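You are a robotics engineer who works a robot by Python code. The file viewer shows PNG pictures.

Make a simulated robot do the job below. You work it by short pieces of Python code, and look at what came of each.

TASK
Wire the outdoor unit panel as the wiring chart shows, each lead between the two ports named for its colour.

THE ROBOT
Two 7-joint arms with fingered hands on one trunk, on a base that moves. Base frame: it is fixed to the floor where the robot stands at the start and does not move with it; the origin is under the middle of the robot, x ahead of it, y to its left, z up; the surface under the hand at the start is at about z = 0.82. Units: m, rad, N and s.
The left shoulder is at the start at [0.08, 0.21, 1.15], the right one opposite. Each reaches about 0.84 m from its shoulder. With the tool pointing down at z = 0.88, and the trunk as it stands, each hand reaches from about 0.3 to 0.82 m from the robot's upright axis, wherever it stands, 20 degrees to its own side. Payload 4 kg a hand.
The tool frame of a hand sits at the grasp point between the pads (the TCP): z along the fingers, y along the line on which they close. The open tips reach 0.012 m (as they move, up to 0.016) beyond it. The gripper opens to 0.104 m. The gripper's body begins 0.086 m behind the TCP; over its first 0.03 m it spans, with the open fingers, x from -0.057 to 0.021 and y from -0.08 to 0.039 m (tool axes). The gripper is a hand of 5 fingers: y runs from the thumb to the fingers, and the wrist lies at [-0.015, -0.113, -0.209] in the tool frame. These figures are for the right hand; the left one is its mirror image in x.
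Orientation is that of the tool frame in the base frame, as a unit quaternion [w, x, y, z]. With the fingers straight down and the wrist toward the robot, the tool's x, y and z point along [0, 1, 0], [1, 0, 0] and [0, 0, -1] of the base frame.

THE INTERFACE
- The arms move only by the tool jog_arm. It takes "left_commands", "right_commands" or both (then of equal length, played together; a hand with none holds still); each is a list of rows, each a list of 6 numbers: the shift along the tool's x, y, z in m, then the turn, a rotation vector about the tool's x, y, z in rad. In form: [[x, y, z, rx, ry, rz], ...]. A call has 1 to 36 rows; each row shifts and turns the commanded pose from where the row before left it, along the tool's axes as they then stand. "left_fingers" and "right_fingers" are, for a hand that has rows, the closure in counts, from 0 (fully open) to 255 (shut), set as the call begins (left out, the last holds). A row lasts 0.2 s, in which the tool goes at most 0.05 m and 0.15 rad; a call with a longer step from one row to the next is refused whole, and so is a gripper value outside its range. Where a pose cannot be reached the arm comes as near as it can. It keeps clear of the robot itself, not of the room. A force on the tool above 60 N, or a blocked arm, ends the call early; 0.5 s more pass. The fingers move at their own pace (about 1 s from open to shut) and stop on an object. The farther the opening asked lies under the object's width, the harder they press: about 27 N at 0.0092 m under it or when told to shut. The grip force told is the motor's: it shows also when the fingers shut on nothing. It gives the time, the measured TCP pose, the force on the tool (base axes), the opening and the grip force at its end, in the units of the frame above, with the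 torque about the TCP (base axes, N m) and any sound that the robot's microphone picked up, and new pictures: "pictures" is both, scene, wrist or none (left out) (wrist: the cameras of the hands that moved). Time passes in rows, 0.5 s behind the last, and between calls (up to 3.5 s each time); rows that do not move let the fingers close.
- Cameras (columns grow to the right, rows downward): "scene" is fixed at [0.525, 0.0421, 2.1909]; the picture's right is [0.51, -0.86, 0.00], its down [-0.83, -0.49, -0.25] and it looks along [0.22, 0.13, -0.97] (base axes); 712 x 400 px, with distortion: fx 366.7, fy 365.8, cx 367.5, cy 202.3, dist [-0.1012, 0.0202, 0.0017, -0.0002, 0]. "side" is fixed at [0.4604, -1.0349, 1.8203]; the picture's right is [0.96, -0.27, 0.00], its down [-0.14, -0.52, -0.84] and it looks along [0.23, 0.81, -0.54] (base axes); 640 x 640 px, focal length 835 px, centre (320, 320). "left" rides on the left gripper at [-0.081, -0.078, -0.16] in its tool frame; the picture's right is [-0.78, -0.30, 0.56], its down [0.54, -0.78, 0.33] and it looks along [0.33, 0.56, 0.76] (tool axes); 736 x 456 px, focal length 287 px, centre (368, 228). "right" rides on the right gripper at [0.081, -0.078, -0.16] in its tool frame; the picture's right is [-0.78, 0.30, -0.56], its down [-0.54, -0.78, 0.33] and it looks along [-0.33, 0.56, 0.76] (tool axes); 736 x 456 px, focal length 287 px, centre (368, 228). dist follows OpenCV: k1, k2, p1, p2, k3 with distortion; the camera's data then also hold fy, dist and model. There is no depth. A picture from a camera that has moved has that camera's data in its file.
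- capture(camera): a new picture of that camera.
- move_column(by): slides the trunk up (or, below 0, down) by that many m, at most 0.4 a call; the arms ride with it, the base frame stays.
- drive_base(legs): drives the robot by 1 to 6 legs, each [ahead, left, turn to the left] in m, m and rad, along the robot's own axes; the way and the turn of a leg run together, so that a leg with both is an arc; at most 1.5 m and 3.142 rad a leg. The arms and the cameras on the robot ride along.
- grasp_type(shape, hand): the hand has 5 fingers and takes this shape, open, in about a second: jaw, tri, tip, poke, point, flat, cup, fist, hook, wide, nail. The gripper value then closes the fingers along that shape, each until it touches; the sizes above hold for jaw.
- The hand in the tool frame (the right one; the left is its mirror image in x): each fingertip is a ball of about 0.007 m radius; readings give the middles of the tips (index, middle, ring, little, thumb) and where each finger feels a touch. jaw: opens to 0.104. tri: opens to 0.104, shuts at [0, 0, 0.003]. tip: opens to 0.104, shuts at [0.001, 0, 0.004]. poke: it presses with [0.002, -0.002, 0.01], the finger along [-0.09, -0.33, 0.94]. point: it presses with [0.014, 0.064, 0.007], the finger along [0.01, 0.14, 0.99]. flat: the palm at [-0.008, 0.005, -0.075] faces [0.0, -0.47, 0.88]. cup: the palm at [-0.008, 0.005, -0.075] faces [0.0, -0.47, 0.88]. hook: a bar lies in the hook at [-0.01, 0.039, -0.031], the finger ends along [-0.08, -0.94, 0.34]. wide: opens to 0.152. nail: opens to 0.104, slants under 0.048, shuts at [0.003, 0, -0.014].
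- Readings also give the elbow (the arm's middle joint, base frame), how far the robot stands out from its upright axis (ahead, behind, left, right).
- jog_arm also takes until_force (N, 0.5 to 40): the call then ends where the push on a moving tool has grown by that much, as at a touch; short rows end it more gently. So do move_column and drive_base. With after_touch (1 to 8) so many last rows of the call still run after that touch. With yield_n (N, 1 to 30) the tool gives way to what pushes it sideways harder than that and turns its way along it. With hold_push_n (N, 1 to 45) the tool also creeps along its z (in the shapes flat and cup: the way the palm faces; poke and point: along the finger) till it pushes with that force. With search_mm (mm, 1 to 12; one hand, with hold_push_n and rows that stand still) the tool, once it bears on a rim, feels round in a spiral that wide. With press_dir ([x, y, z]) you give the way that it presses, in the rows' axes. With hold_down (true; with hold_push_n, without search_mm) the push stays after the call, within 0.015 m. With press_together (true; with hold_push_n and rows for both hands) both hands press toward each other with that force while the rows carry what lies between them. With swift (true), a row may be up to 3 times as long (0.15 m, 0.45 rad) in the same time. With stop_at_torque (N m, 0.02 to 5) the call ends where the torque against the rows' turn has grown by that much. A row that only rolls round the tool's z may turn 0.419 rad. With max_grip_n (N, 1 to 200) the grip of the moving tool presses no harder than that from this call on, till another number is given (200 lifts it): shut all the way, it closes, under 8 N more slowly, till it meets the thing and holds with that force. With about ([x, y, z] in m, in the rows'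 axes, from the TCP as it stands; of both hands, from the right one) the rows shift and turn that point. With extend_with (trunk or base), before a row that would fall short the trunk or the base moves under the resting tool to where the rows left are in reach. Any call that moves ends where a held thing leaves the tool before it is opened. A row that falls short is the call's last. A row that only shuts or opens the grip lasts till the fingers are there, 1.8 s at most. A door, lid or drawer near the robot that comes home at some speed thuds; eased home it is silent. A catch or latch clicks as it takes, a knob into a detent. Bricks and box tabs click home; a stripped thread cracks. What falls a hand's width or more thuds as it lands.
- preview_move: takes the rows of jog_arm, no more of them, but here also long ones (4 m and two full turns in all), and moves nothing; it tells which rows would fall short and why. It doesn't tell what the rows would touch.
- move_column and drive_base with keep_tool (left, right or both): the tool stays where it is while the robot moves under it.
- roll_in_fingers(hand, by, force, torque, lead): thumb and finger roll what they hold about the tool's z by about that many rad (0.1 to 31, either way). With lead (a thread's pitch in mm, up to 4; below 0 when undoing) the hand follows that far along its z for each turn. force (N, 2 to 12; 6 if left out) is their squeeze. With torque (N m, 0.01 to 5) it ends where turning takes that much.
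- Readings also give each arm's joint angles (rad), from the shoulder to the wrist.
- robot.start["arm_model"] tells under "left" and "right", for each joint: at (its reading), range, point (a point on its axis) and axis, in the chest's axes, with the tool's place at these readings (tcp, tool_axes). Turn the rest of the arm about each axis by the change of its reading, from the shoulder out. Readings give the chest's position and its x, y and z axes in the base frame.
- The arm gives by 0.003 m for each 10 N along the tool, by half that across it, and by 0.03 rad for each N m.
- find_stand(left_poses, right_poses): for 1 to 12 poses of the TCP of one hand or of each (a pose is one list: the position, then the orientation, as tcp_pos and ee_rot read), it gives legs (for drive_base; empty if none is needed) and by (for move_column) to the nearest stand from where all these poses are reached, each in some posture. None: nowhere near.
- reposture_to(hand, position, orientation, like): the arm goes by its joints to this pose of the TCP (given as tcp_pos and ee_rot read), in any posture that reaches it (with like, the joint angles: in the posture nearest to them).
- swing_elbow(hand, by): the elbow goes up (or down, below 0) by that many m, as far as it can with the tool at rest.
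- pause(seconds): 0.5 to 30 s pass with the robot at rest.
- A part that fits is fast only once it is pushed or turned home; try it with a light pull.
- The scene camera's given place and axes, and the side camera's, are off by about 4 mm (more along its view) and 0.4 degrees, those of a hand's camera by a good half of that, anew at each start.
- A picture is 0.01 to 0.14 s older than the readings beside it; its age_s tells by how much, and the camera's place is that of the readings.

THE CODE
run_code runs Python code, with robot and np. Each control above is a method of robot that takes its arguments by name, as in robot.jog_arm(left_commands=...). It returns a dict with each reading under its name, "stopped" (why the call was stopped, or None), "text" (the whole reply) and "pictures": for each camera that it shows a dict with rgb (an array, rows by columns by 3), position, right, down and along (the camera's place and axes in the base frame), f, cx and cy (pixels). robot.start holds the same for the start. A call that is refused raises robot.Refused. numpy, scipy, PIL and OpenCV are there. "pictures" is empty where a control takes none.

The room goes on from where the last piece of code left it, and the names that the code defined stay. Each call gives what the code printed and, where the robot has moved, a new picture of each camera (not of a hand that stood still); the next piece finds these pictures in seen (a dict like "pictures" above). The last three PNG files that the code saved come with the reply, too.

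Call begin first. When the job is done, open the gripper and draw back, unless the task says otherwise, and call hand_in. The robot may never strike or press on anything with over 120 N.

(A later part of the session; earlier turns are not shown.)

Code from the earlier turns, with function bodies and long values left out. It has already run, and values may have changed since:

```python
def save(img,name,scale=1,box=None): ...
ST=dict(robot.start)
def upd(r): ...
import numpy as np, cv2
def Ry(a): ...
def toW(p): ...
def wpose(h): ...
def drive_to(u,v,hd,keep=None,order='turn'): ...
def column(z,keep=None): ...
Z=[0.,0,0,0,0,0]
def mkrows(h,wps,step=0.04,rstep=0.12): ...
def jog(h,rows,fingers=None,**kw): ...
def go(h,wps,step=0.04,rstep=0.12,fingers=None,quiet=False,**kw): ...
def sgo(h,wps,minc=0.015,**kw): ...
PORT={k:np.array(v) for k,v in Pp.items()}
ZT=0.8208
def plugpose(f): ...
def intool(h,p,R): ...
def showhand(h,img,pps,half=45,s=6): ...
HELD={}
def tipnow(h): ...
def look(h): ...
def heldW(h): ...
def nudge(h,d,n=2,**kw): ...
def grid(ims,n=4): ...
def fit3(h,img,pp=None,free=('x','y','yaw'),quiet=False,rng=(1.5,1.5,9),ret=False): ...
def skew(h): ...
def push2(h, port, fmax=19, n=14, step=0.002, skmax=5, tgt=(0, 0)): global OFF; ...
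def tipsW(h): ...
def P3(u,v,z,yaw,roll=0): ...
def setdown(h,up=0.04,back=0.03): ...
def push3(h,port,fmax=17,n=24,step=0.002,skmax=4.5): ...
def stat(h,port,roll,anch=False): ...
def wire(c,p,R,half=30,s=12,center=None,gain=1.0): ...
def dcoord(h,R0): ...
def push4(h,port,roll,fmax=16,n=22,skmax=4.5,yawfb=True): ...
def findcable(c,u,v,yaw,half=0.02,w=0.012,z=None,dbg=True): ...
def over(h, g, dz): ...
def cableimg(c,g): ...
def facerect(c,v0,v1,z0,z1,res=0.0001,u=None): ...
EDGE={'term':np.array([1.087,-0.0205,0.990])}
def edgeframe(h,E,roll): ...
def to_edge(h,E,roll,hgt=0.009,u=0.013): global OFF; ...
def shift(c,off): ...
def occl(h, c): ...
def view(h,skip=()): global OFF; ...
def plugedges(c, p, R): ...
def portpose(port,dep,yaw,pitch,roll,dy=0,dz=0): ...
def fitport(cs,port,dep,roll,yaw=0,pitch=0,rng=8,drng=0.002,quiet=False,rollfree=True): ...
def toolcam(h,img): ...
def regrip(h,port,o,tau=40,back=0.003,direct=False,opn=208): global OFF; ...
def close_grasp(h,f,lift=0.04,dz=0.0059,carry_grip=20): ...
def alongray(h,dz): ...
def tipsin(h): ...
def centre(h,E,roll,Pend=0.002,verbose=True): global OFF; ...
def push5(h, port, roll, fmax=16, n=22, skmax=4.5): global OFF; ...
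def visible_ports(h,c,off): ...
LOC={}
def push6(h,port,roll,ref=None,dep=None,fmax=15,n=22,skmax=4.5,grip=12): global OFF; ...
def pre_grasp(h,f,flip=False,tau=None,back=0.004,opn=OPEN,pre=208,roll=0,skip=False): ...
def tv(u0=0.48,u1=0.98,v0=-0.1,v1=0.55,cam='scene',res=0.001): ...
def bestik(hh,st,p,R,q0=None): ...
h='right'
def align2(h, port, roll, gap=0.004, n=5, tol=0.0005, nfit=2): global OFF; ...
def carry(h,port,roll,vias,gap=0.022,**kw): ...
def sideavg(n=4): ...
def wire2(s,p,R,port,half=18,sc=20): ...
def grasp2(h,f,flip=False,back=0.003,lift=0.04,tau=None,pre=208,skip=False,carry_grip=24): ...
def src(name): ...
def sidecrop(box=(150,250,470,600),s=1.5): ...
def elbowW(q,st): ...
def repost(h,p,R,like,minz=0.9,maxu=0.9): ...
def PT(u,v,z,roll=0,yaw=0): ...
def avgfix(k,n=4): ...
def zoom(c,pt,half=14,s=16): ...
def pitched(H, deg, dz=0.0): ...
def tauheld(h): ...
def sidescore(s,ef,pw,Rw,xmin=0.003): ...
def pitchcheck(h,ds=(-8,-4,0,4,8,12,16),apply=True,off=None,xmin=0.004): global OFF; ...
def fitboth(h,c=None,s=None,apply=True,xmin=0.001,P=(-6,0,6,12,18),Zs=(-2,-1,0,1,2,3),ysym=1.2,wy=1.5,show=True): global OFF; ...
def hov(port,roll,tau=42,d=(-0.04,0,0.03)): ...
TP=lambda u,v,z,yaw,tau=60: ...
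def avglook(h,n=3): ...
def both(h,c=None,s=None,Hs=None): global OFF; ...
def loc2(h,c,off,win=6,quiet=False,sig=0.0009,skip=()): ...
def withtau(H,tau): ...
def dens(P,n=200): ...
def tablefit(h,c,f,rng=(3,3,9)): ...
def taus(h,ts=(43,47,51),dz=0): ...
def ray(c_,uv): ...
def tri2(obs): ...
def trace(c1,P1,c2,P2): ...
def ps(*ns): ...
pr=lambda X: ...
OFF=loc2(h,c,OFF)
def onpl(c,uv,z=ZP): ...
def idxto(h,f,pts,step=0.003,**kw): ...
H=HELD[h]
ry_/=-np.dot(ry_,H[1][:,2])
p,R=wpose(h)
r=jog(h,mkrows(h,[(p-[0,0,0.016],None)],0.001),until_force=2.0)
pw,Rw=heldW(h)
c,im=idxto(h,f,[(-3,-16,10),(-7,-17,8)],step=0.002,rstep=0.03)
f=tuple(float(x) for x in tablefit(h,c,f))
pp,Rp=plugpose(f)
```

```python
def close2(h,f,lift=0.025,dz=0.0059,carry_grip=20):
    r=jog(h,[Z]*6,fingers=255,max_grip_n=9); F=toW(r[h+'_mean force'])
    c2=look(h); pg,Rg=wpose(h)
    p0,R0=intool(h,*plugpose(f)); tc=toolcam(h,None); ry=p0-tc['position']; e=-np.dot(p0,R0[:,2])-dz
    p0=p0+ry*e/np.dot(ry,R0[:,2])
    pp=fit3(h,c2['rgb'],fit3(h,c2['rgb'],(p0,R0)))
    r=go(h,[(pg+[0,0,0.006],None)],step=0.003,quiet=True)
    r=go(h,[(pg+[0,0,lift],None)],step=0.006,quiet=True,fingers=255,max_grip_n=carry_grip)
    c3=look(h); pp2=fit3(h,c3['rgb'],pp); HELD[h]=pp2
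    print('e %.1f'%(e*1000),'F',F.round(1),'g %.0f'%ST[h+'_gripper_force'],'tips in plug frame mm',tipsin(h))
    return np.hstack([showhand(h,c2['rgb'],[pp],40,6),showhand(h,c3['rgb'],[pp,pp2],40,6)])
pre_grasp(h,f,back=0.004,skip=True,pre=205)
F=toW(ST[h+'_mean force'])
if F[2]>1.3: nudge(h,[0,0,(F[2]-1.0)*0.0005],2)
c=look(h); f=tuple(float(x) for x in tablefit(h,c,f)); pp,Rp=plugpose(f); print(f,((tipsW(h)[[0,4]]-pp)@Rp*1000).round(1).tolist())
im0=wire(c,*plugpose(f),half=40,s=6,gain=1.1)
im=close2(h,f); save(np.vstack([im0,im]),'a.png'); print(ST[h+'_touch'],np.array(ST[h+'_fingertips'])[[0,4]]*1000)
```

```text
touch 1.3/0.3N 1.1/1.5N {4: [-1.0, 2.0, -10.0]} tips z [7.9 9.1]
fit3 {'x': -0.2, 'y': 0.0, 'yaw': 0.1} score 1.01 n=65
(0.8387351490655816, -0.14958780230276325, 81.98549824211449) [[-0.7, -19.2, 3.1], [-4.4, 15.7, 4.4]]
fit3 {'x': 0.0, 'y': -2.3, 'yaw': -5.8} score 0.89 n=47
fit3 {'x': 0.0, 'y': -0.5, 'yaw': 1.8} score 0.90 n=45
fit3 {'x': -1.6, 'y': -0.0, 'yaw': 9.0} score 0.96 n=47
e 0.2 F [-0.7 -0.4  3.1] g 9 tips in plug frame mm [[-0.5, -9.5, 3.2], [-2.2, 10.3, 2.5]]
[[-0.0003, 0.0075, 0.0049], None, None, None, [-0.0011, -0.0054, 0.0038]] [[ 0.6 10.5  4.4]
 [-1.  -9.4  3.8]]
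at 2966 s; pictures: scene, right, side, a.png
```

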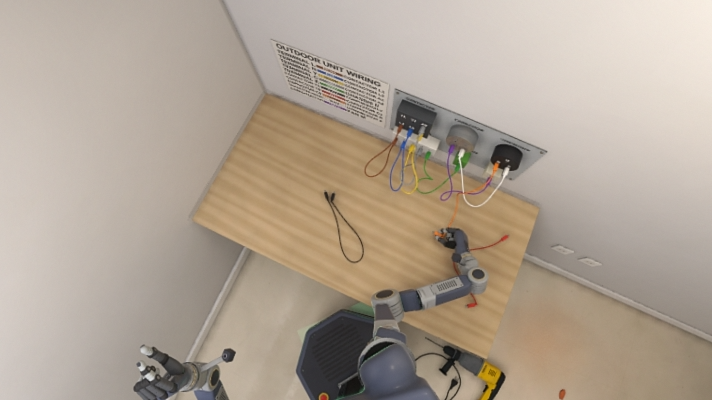

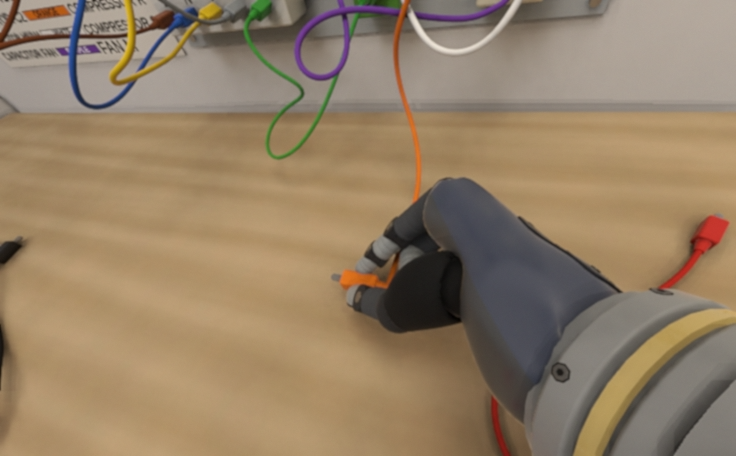

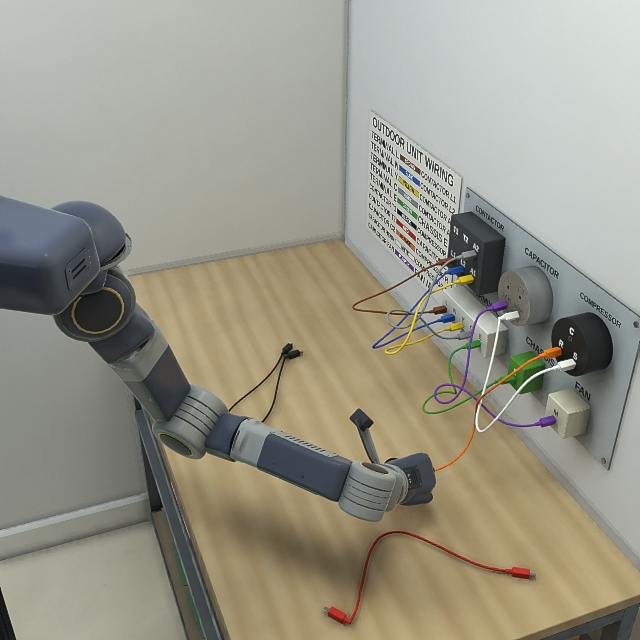

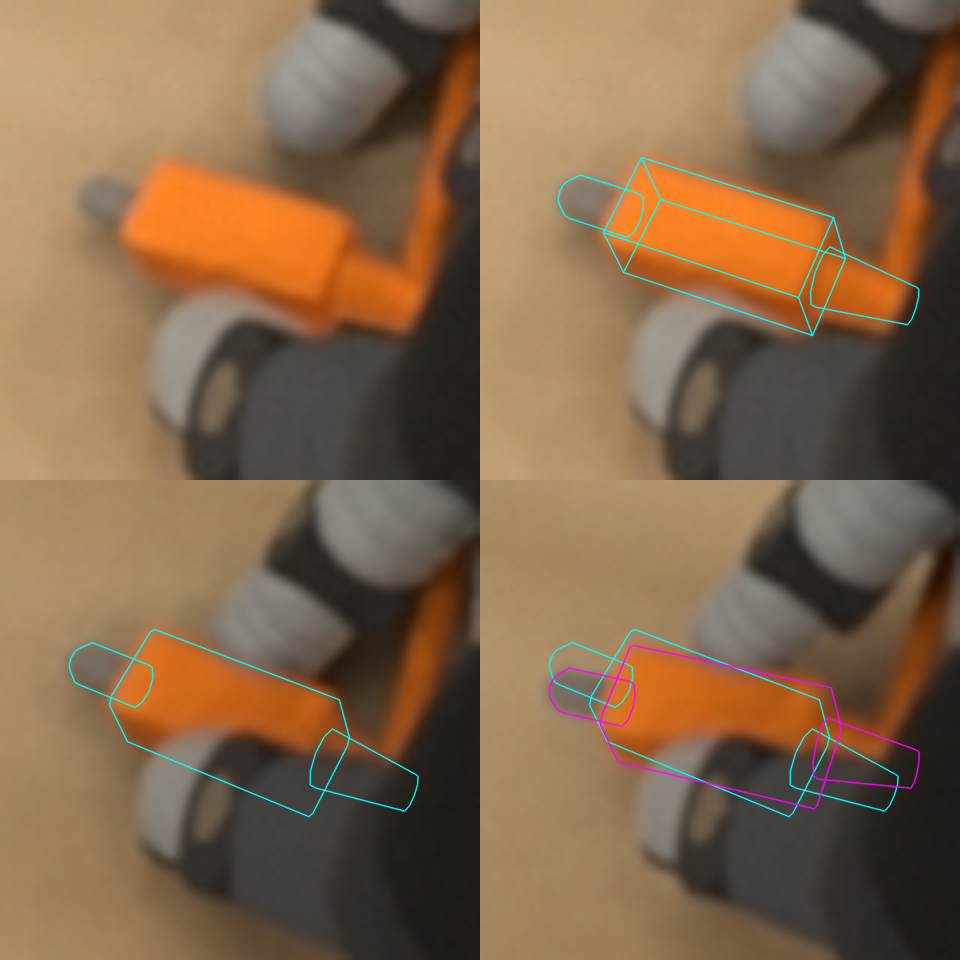

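```python
sgo(h,[PT(0.845,-0.15,0.90,0,70),PT(0.86,-0.15,0.97,0,45)],step=0.008,rstep=0.05,quiet=True,minc=0.005)
c=look(h); HELD[h]=fit3(h,c['rgb']); print(tipsin(h),ST[h+'_touch'],ST[h+'_joint angles'],toW(ST[h+'_elbow'])); im0=wire(c,*heldW(h),half=36,s=6)
column(1.30,keep=h)
sgo(h,[PT(0.89,-0.14,1.06,0,15),PT(0.95,-0.10,1.14,10,0)],step=0.008,rstep=0.05,quiet=True,minc=0.005)
c=look(h); HELD[h]=fit3(h,c['rgb']); print(tipsin(h),ST[h+'_touch'],ST[h+'_joint angles'],toW(ST[h+'_elbow'])); save(np.vstack([im0,wire(c,*heldW(h),half=36,s=6)]),'a.png')
```

```text
fit3 {'x': 0.0, 'y': 0.1, 'yaw': 0.7} score 0.97 n=45
[[-0.7, -9.6, 3.2], [-2.2, 10.3, 2.5]] [[0.0002, 0.0066, 0.0043], None, None, None, [-0.0007, -0.0054, 0.0034]] [0.101, 0.175, 1.251, 1.922, 0.227, -1.079, 0.571] [ 0.4214 -0.0652  0.9769]
fit3 {'x': -0.4, 'y': 0.0, 'yaw': 1.8} score 0.90 n=52
[[-1.4, -11.2, 2.4], [-3.3, 10.3, 1.5]] [[-0.0005, 0.0076, 0.0052], None, None, None, [-0.0009, -0.0048, 0.0029]] [0.108, 1.04, 0.927, 1.585, -1.222, -1.312, 1.496] [0.5592 0.0902 1.1356]
at 2978 s; pictures: scene, right, left, side, a.png
```

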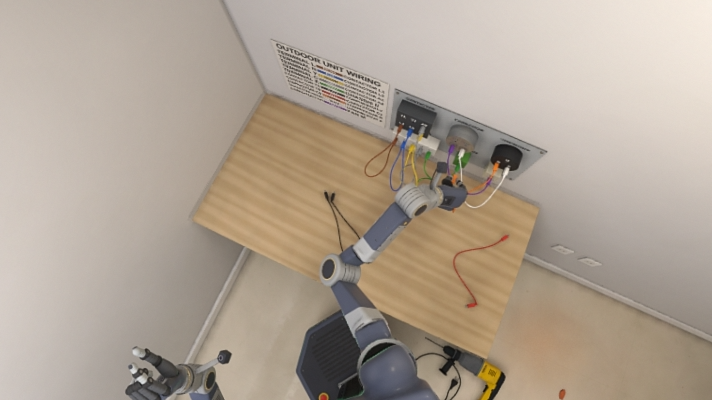

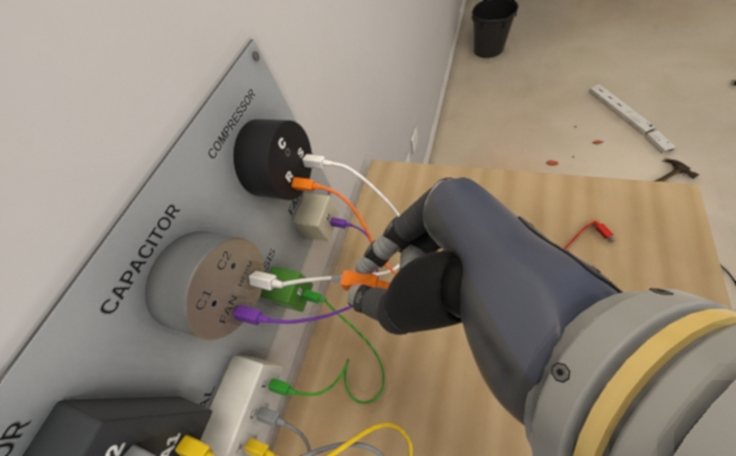

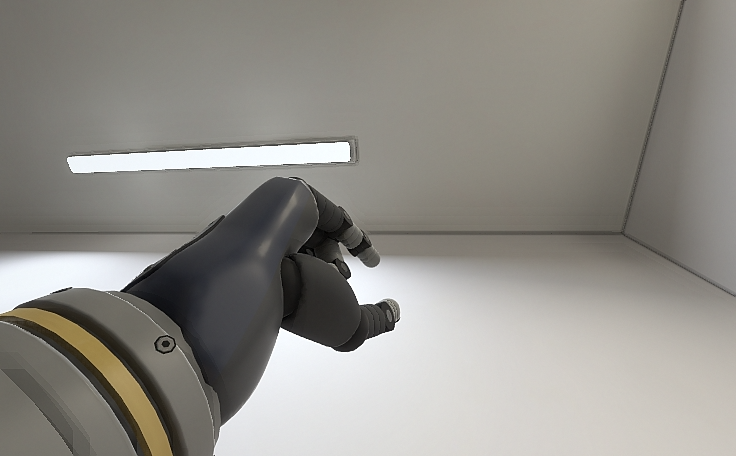

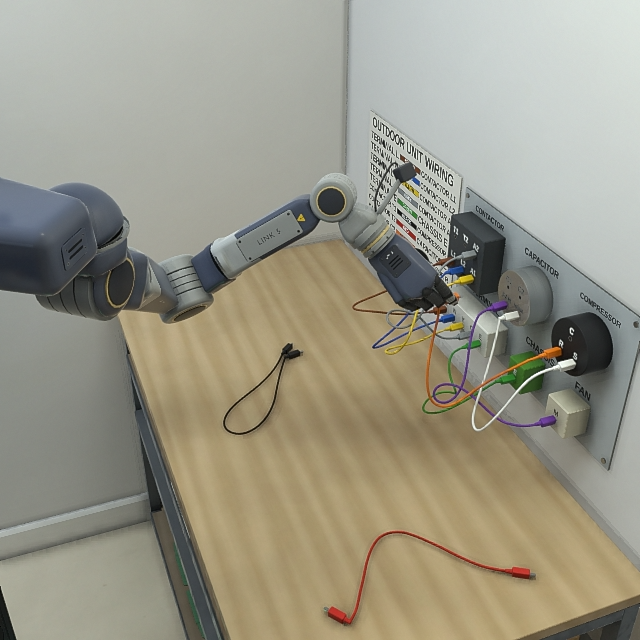

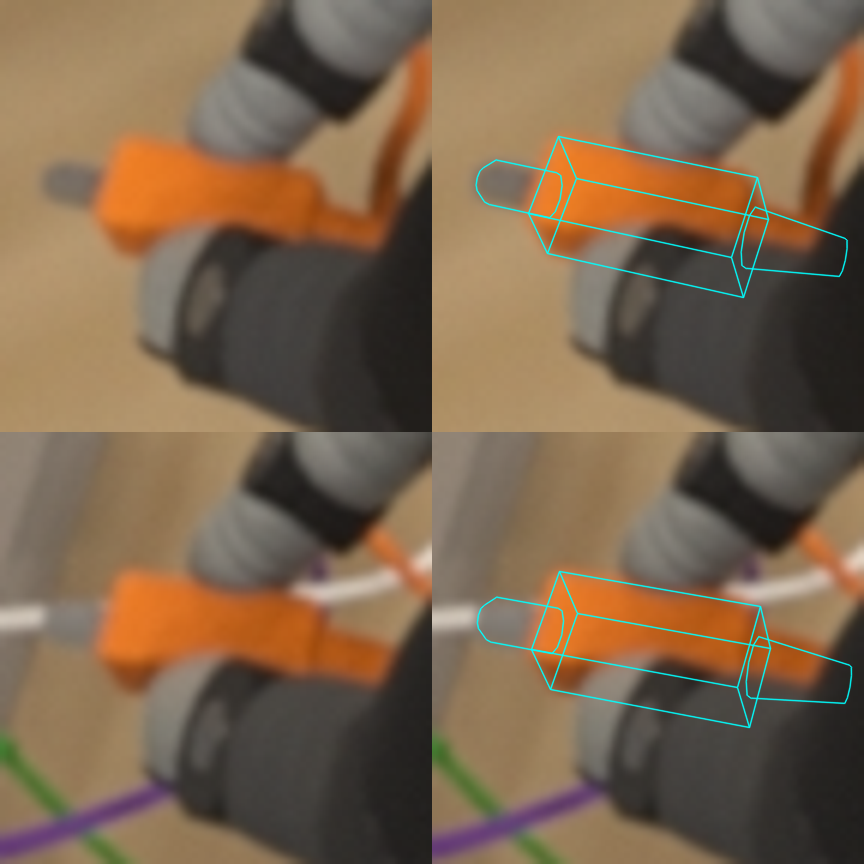

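```python
drive_to(0.19,0.04,55,keep=h); column(1.29,keep=h)
sgo(h,[PT(0.99,-0.04,1.17,12,0),PT(1.02,-0.005,1.185,15,0)],step=0.008,rstep=0.05,quiet=True,minc=0.005); print(ST[h+'_joint angles'])
c=look(h); LOC['fresh']=True; OFF=loc2(h,c,OFF); LOC['fresh']=False
im=fitboth(h,apply=False,P=(-6,0,6),Zs=(-4,-3,-2,-1,0),xmin=0.004); save(im,'a.png')
```

```text
stand [ 0.19   0.033 55.376  1.3  ] None
[0.311, 1.292, 0.859, 1.236, -1.272, -1.358, 1.606]
off [-2.3 -2.2  1.1] sd [0.3 0.4 0.4] rot [ 0.01 -0.02  0.04] A2:0.98/0.0 C1:0.94/0.0 C2:0.92/0.0 L2:0.97/0.1 T1:0.96/0.1 T2:0.96/0.1
  start 0 -1 cost -230.1 tau 42.7 [[-3.1, -10.3, 1.7], [-4.1, 11.2, 3.0]] tip [13.9  0.2 24.2]
  start -6 0 cost -230.2 tau 43.2 [[-3.0, -10.4, 1.6], [-4.2, 11.1, 3.2]] tip [14.1  0.3 24.1]
  start 0 -2 cost -230.2 tau 43.2 [[-3.0, -10.4, 1.6], [-4.3, 11.1, 3.2]] tip [14.1  0.4 24.1]
at 2987 s; pictures: scene, right, left, side, a.png
```

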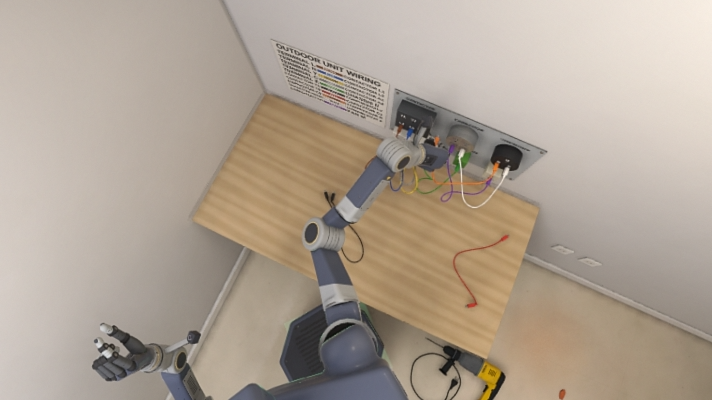

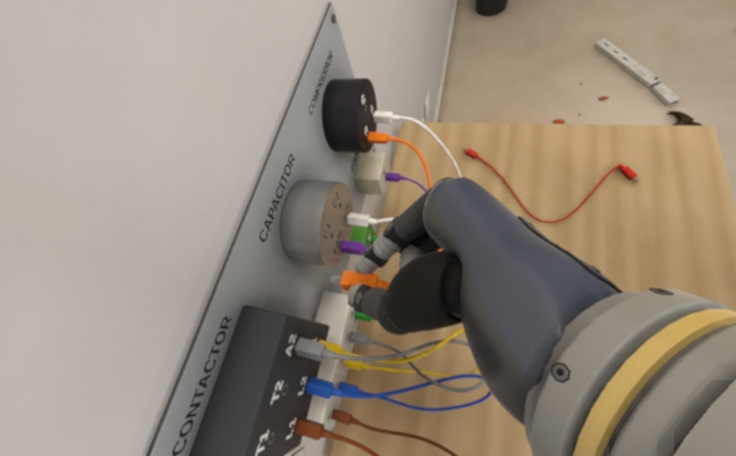

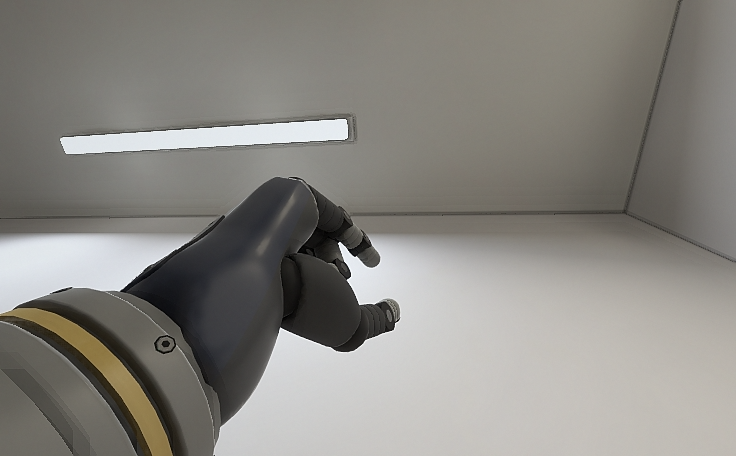

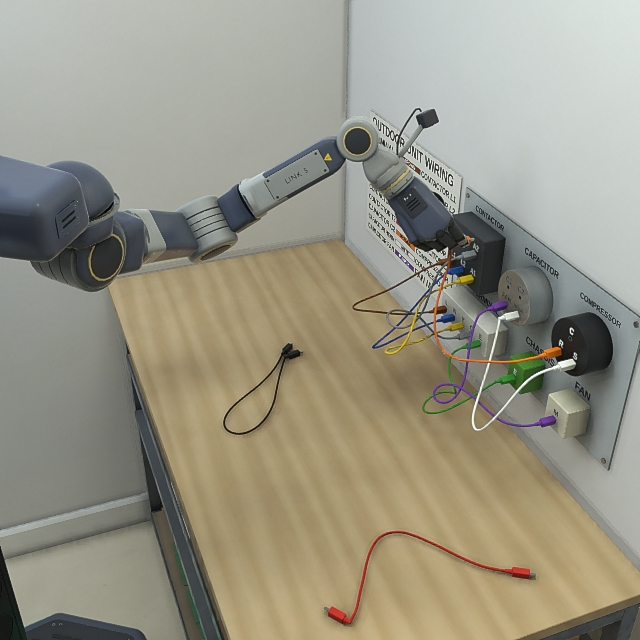

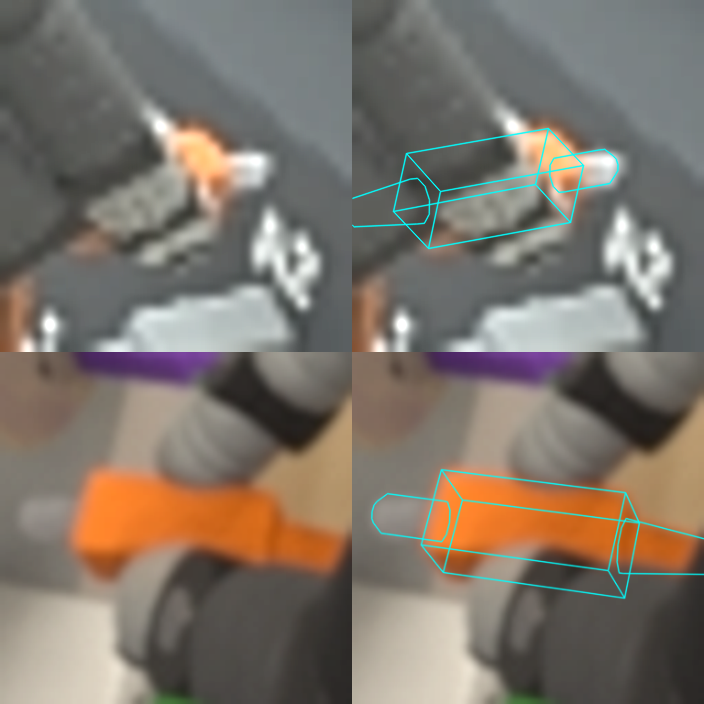

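```python
im=fitboth(h,apply=True,P=(-3,0),Zs=(-2,-1,0),xmin=0.004)
sgo(h,[PT(1.025,0.008,1.175,45,0)],step=0.008,rstep=0.05,quiet=True,minc=0.005)
im0=centre(h,EDGE['con'],45,Pend=0.0054); print(ST[h+'_touch'],np.array(ST[h+'_fingertips'])[[0,4]]*1000)
sgo(h,[PT(1.02,-0.005,1.185,15,0)],step=0.008,rstep=0.05,quiet=True,minc=0.005)
im=fitboth(h,apply=False,P=(-4,2,8),Zs=(-1,0,1,2,3,4),xmin=0.004); save(im,'a.png')
```

```text
start 0 -1 cost -231.3 tau 43.1 [[-3.1, -10.4, 1.7], [-4.2, 11.1, 3.2]] tip [14.   0.3 24.2]
  start -3 -1 cost -231.2 tau 42.7 [[-3.1, -10.4, 1.5], [-4.2, 11.1, 3.1]] tip [14.   0.3 24.2]
  start -3 0 cost -231.3 tau 43.0 [[-3.1, -10.4, 1.6], [-4.2, 11.1, 3.2]] tip [14.   0.4 24.1]
 over edge [11.9  1.4 11.5] [ 0.2 -0.5]
 over edge [12.9 -1.   9.1] [ 0.2 -0.5]
 over edge [13.2 -0.   8.2] [ 0.2 -0.5]
  1.1/9.6/0.9N -1.6/7.6/3.6N -0.6/8.2/3.3N -0.4/8.1/5.9N -0.4/6.2/6.4N -1.6/4.8/6.1N  slid 0.2
fit3 {'x': 2.3, 'y': -1.0, 'yaw': 3.2} score 1.11 n=49
 tips in plug frame mm [[-4.4, -9.1, 2.4], [-2.9, 12.9, 4.9]]
[[0.0024, 0.0073, 0.0043], None, None, None, [-0.0001, -0.0048, 0.0046]] [[  1.5  12.    5.1]
 [  0.2 -10.1   3.9]]
  start 2 3 cost -237.5 tau 44.7 [[-3.1, -10.3, 0.0], [-2.0, 11.8, 1.6]] tip [17.5 -1.5 22.4]
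  start 2 2 cost -237.1 tau 45.9 [[-3.4, -10.0, 0.4], [-2.0, 12.0, 2.3]] tip [17.7 -1.5 22.5]
  start -4 4 cost -238.4 tau 41.2 [[-2.7, -10.7, -0.6], [-1.9, 11.4, 0.3]] tip [16.9 -1.5 22.6]
at 3018 s; pictures: scene, right, side, a.png
```

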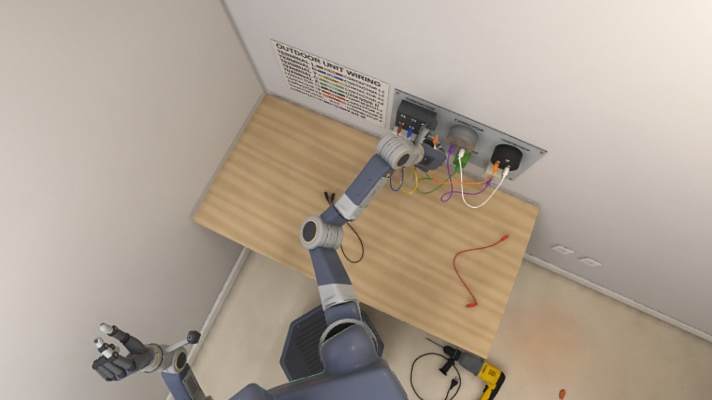

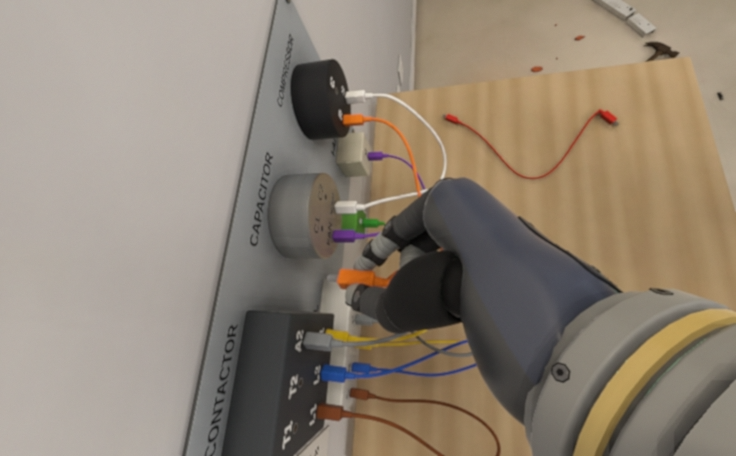

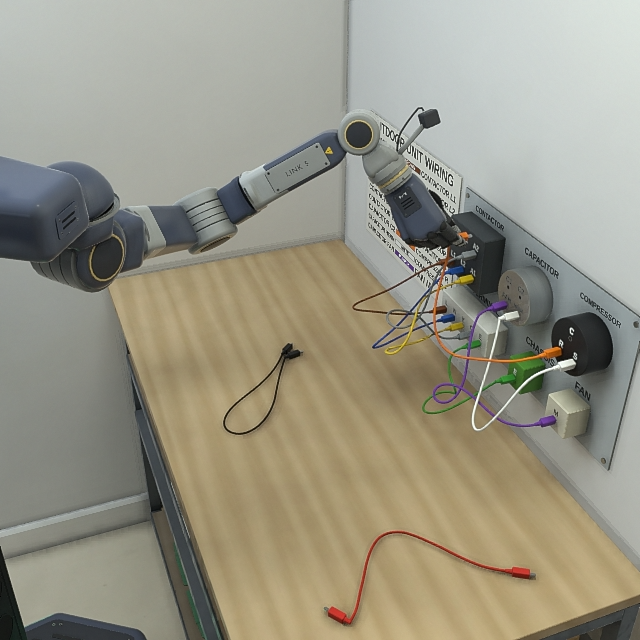

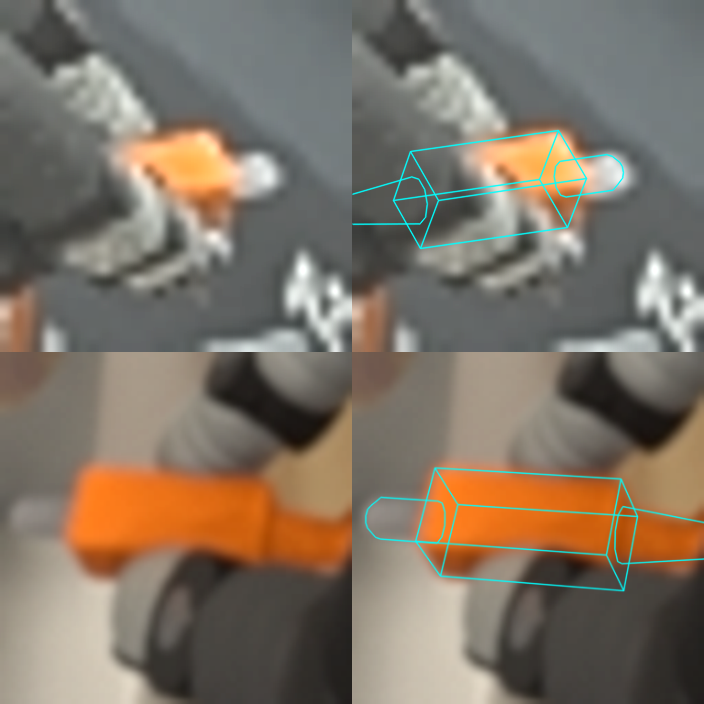

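```python
im=fitboth(h,apply=True,P=(-2,0,2),Zs=(2,3,4),xmin=0.004); a=HELD[h][1][:,0]; print(np.degrees(np.arctan2(a[0],a[2])),tipsin(h))
carry(h,'C2',10,[((1.03,-0.06,1.16),12,0),((1.05,-0.0976,1.125),10,0)],gap=0.022)
im=align2(h,'C2',10); save(im,'a.png'); save(both(h),'b.png')
```

```text
start -2 4 cost -238.9 tau 41.8 [[-2.8, -10.6, -0.5], [-1.8, 11.6, 0.6]] tip [17.  -1.5 22.5]
  start 2 3 cost -238.4 tau 44.1 [[-3.0, -10.4, -0.2], [-1.9, 11.7, 1.3]] tip [17.4 -1.5 22.3]
  start 0 3 cost -238.8 tau 43.6 [[-3.0, -10.4, -0.3], [-1.9, 11.7, 1.1]] tip [17.4 -1.5 22.4]
41.80042430625374 [[-2.8, -10.6, -0.5], [-1.8, 11.6, 0.6]]
 q [0.45, 1.145, 0.948, 1.194, -1.215, -1.141, 1.663] elbow [0.63 0.13 1.16]
off [-3.1 -1.4  1. ] sd [0.3 0.1 0.5] rot [-0.02 -0.03 -0.02] C1:0.97/0.0 C2:0.94/0.1 FAN:0.82/0.1 cC:0.97/0.2 cR:0.98/0.1 cS:0.98/0.1
 fits differ by 0.8 deg, moved 2.1 deg [[-2.1, -11.0, -0.5], [-1.9, 11.1, 0.6]]
 align [-2.9  0.  -0.3] ang 0.2
at 3027 s; pictures: scene, right, side, a.png, b.png
```

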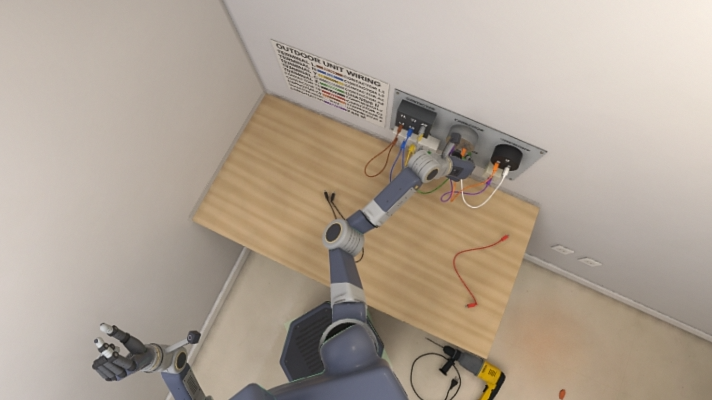

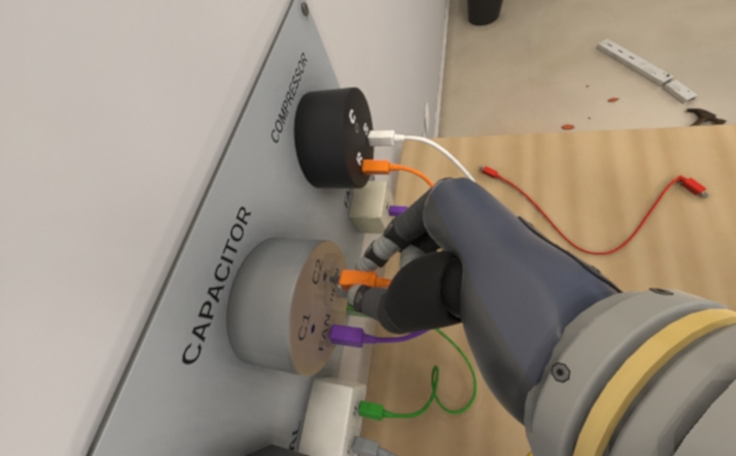

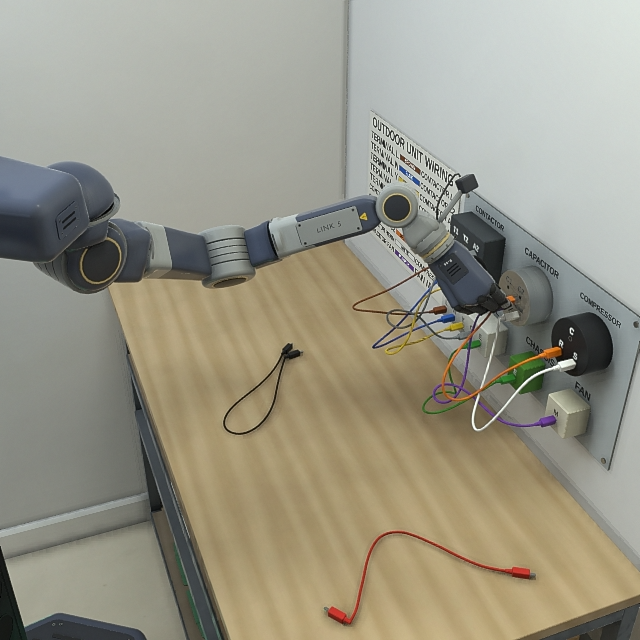

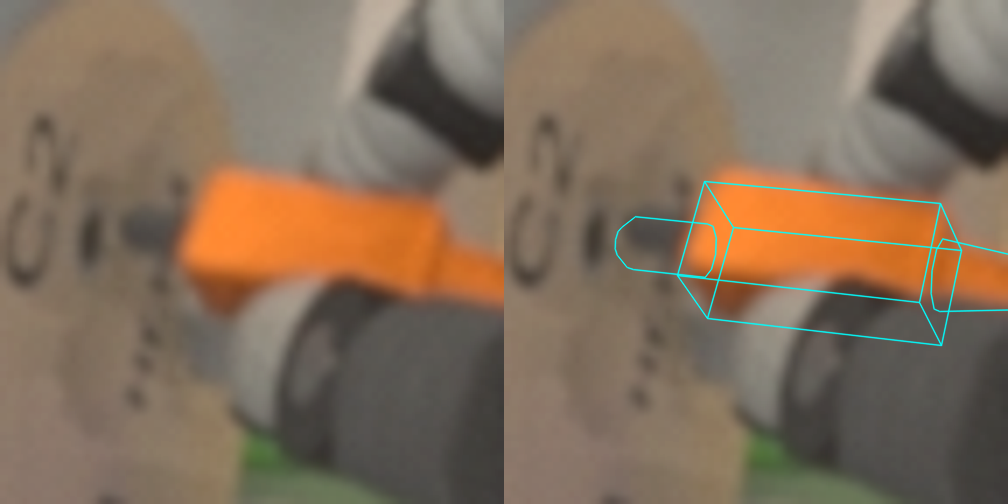

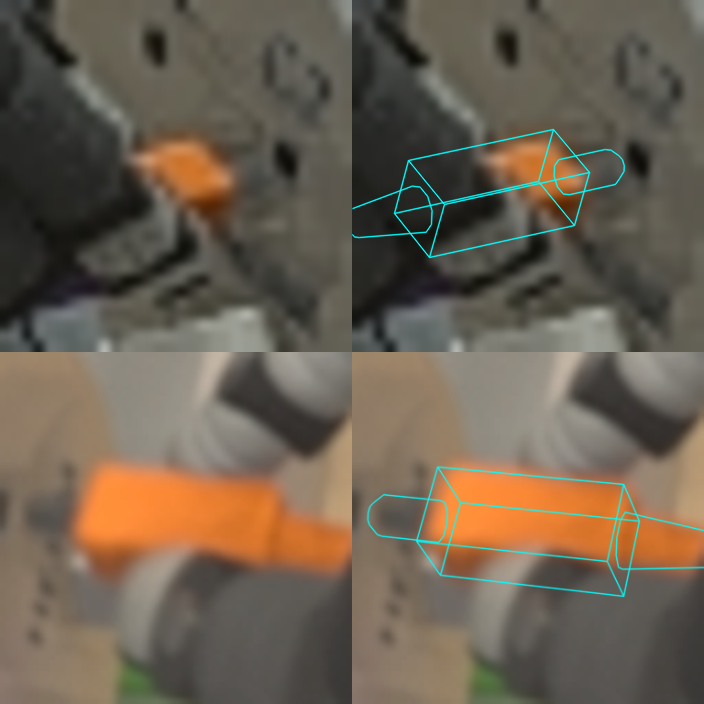

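```python
H0=HELD[h]; im=fitboth(h,apply=True,P=(-3,0,3),Zs=(-2,-1,0,1),xmin=0.004); save(im,'a.png'); t,a=tipnow(h); print((t-PORT['C2']-OFF)*1000,a,ST[h+'_gripper_force'])
```

```text
start 0 -1 cost -226.8 tau 41.2 [[-3.0, -10.3, 0.5], [-2.2, 12.1, 1.0]] tip [15.  -2.  22.5]
  start -3 0 cost -226.2 tau 40.5 [[-2.7, -10.6, 0.5], [-2.3, 11.8, 0.7]] tip [14.8 -1.9 22.6]
  start -3 -1 cost -227.1 tau 41.4 [[-2.8, -10.4, 0.5], [-2.1, 12.0, 0.9]] tip [15.  -2.  22.4]
[-4.0614  1.3875 -1.522 ] [0.9972 0.0742 0.0077] 7.0
at 3028 s; pictures: scene, side, a.png
```

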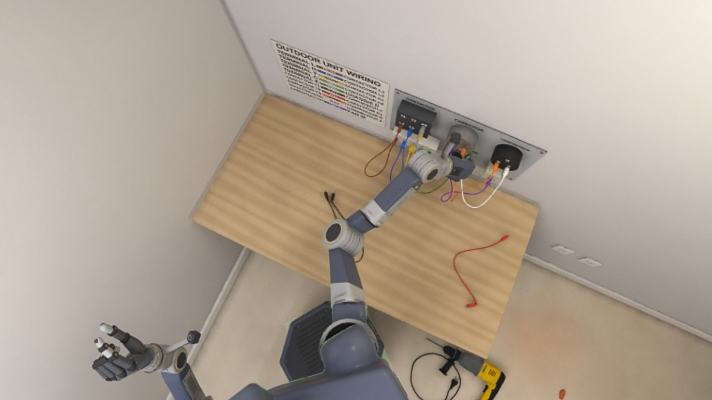

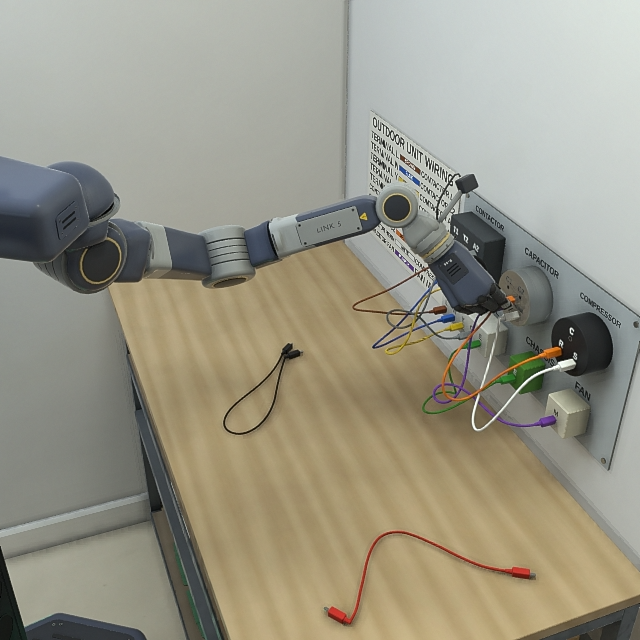

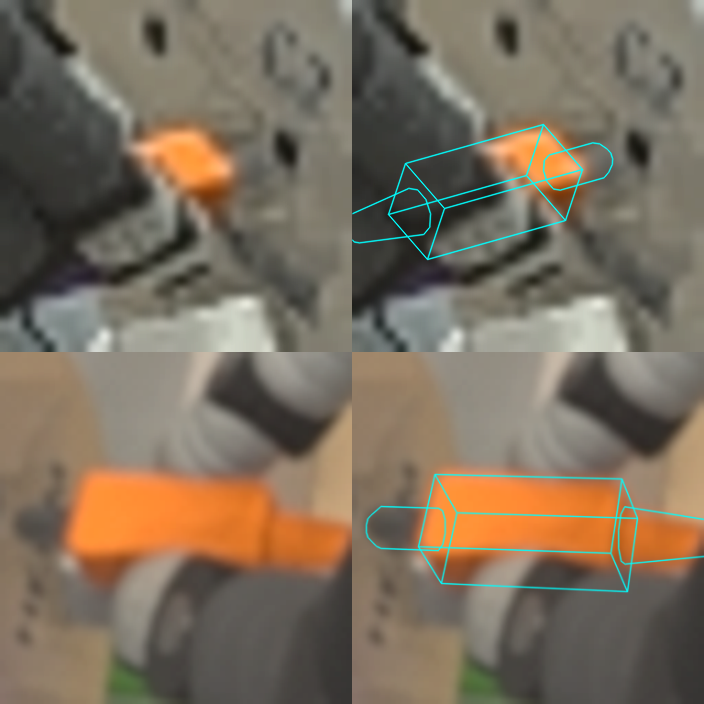

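```python
nudge(h,[-0.004,0,0],2); jog(h,[Z]*3,fingers=255,max_grip_n=12)
for k in range(5):
    upd(robot.pause(seconds=0.5)); c=look(h); HELD[h]=fit3(h,c['rgb'],quiet=True); t,a=tipnow(h); print(((t-PORT['C2']-OFF)*1000).round(1),np.degrees(a[1:]).round(1),tipsin(h),ST[h+'_gripper_force'])
im=fitboth(h,apply=True,P=(-3,0,3),Zs=(-2,-1,0,1),xmin=0.004); save(im,'a.png'); t,a=tipnow(h); print((t-PORT['C2']-OFF)*1000,a,ST[h+'_gripper_force'])
```

```text
[-8.8  0.4 -1.4] [ 0.4 -0.6] [[-2.2, -9.7, 2.0], [-2.3, 12.7, -1.2]] 5.9
[-8.9  0.2 -1.4] [-0.1 -0.8] [[-2.1, -9.8, 2.0], [-2.4, 12.6, -1.2]] 5.3
[-9.   0.2 -1.4] [-0.2 -0.8] [[-1.9, -9.9, 2.0], [-2.3, 12.6, -1.2]] 4.9
[-8.6 -0.1 -1.5] [ 0.8 -0.6] [[-1.4, -10.8, 0.7], [-1.9, 12.1, 0.6]] 4.9
[-8.4 -0.1 -1.5] [ 1.1 -0.5] [[-1.6, -10.7, 0.7], [-1.9, 12.2, 0.6]] 5.9
  start 3 0 cost -231.0 tau 42.4 [[-3.0, -10.5, 0.4], [-1.3, 12.4, 0.6]] tip [16.  -1.5 22.5]
  start 0 0 cost -231.0 tau 42.1 [[-3.0, -10.5, 0.4], [-1.3, 12.4, 0.5]] tip [15.9 -1.5 22.5]
  start 0 1 cost -231.0 tau 41.2 [[-2.8, -10.6, 0.2], [-1.4, 12.3, 0.4]] tip [15.7 -1.3 22.6]
[-8.3892  0.9862 -1.6074] [0.9985 0.0542 0.012 ] 5.7
at 3037 s; pictures: scene, right, side, a.png
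```

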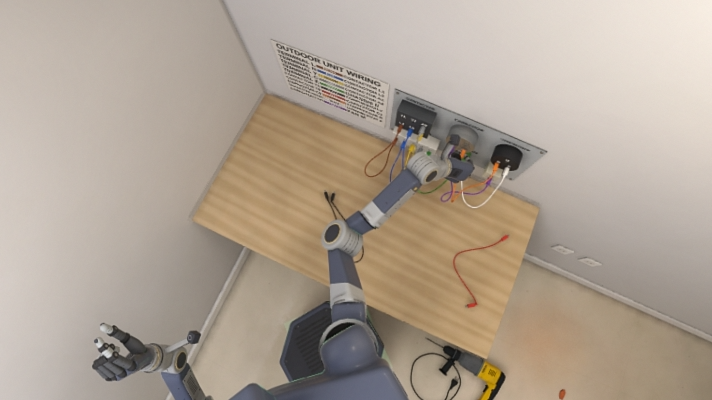

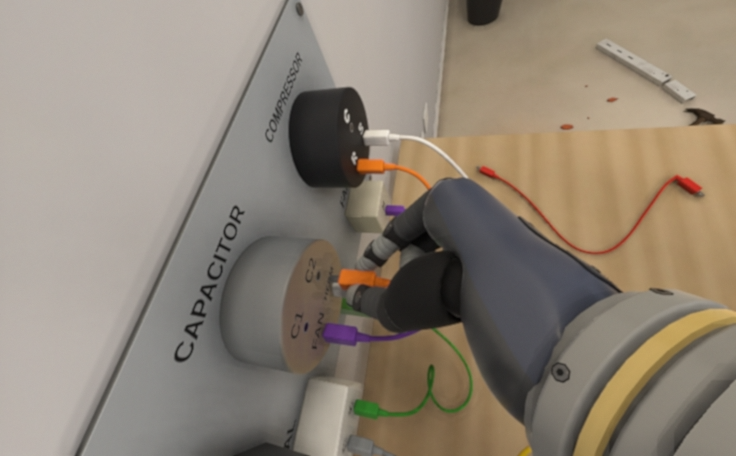

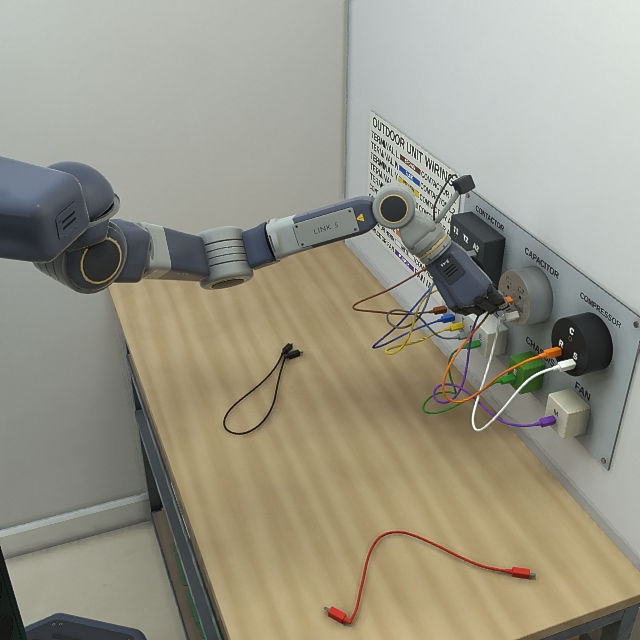

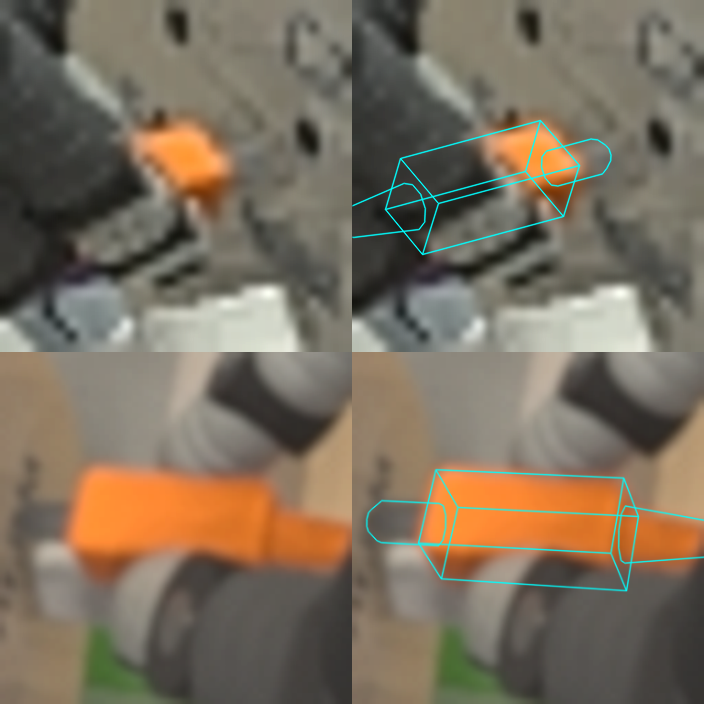

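```python
im=align2(h,'C2',10); sn,ims=push7(h,'C2',10); print(sn); save(grid(ims[-12:],4),'a.png')
```

```text
off [-2.4 -1.2  2.1] sd [0.3 0.2 0.6] rot [ 0.05 -0.01  0.04] C1:0.98/0.1 C2:0.91/0.1 cC:0.97/0.1 cR:0.98/0.1 cS:0.97/0.1
 fits differ by 0.5 deg, moved 2.2 deg [[-2.4, -11.1, 0.4], [-1.6, 11.9, 0.5]]
 align [-3.5  0.1 -0.2] ang 0.2
 dep -3.6 tip [ 0.  -0.3] e [ 0.1 -0.2] F [-0.  -0.1 -0.1] g5 sk0.0 
 dep -2.2 tip [-0.2 -0.1] e [0.  0.1] F [ 0.   0.  -0.3] g5 sk0.0 
 dep 0.1 tip [0.1 0.7] e [-0.2  0.7] F [-0.2  0.2 -0.1] g6 sk0.0 
 dep 0.7 n img -0.4 pinch -0.3 e [0.1 1.1] F [-1.8  0.1 -0.3] g6 sk0.0 
 dep 1.3 n img -0.3 pinch 0.0 e [-0.9 -1.3] F [-2.7 -0.5  0.2] g10 sk2.0 
 dep 1.7 n img 0.3 pinch 0.9 e [0.7 0.2] F [-1.5 -0.1 -0.2] g5 sk0.6 
 dep 2.2 n img -1.9 pinch -2.3 e [-1.8  1. ] F [-3.2 -1.1 -0.2] g12 sk3.6 
 dep 2.0 n img -0.6 pinch -0.9 e [-1.  -0.4] F [-2.9 -1.8 -0.2] g12 sk3.6 
 dep 3.2 n img -0.8 pinch -0.8 e [-0.6  0.5] F [-5.  -0.9 -0.3] g11 sk3.5 
 dep 4.1 n img -0.5 pinch -0.4 e [0.1 1.3] F [-7.  -1.2 -0.8] g12 sk3.5 
 dep 4.0 n img -0.1 pinch -0.1 e [-0.2 -0.2] F [-8.2 -0.2 -0.3] g12 sk3.5 
 dep 4.9 n img -0.1 pinch -0.1 e [-0.2 -0.2] F [-10.2  -0.2  -0.5] g12 sk3.5 
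 dep 8.6 n img 0.3 pinch -0.0 e [0.6 0.8] F [-9.  -0.2 -1. ] g12 sk2.4 ['heard: snap']
True
at 3056 s; pictures: scene, right, side, a.png
```

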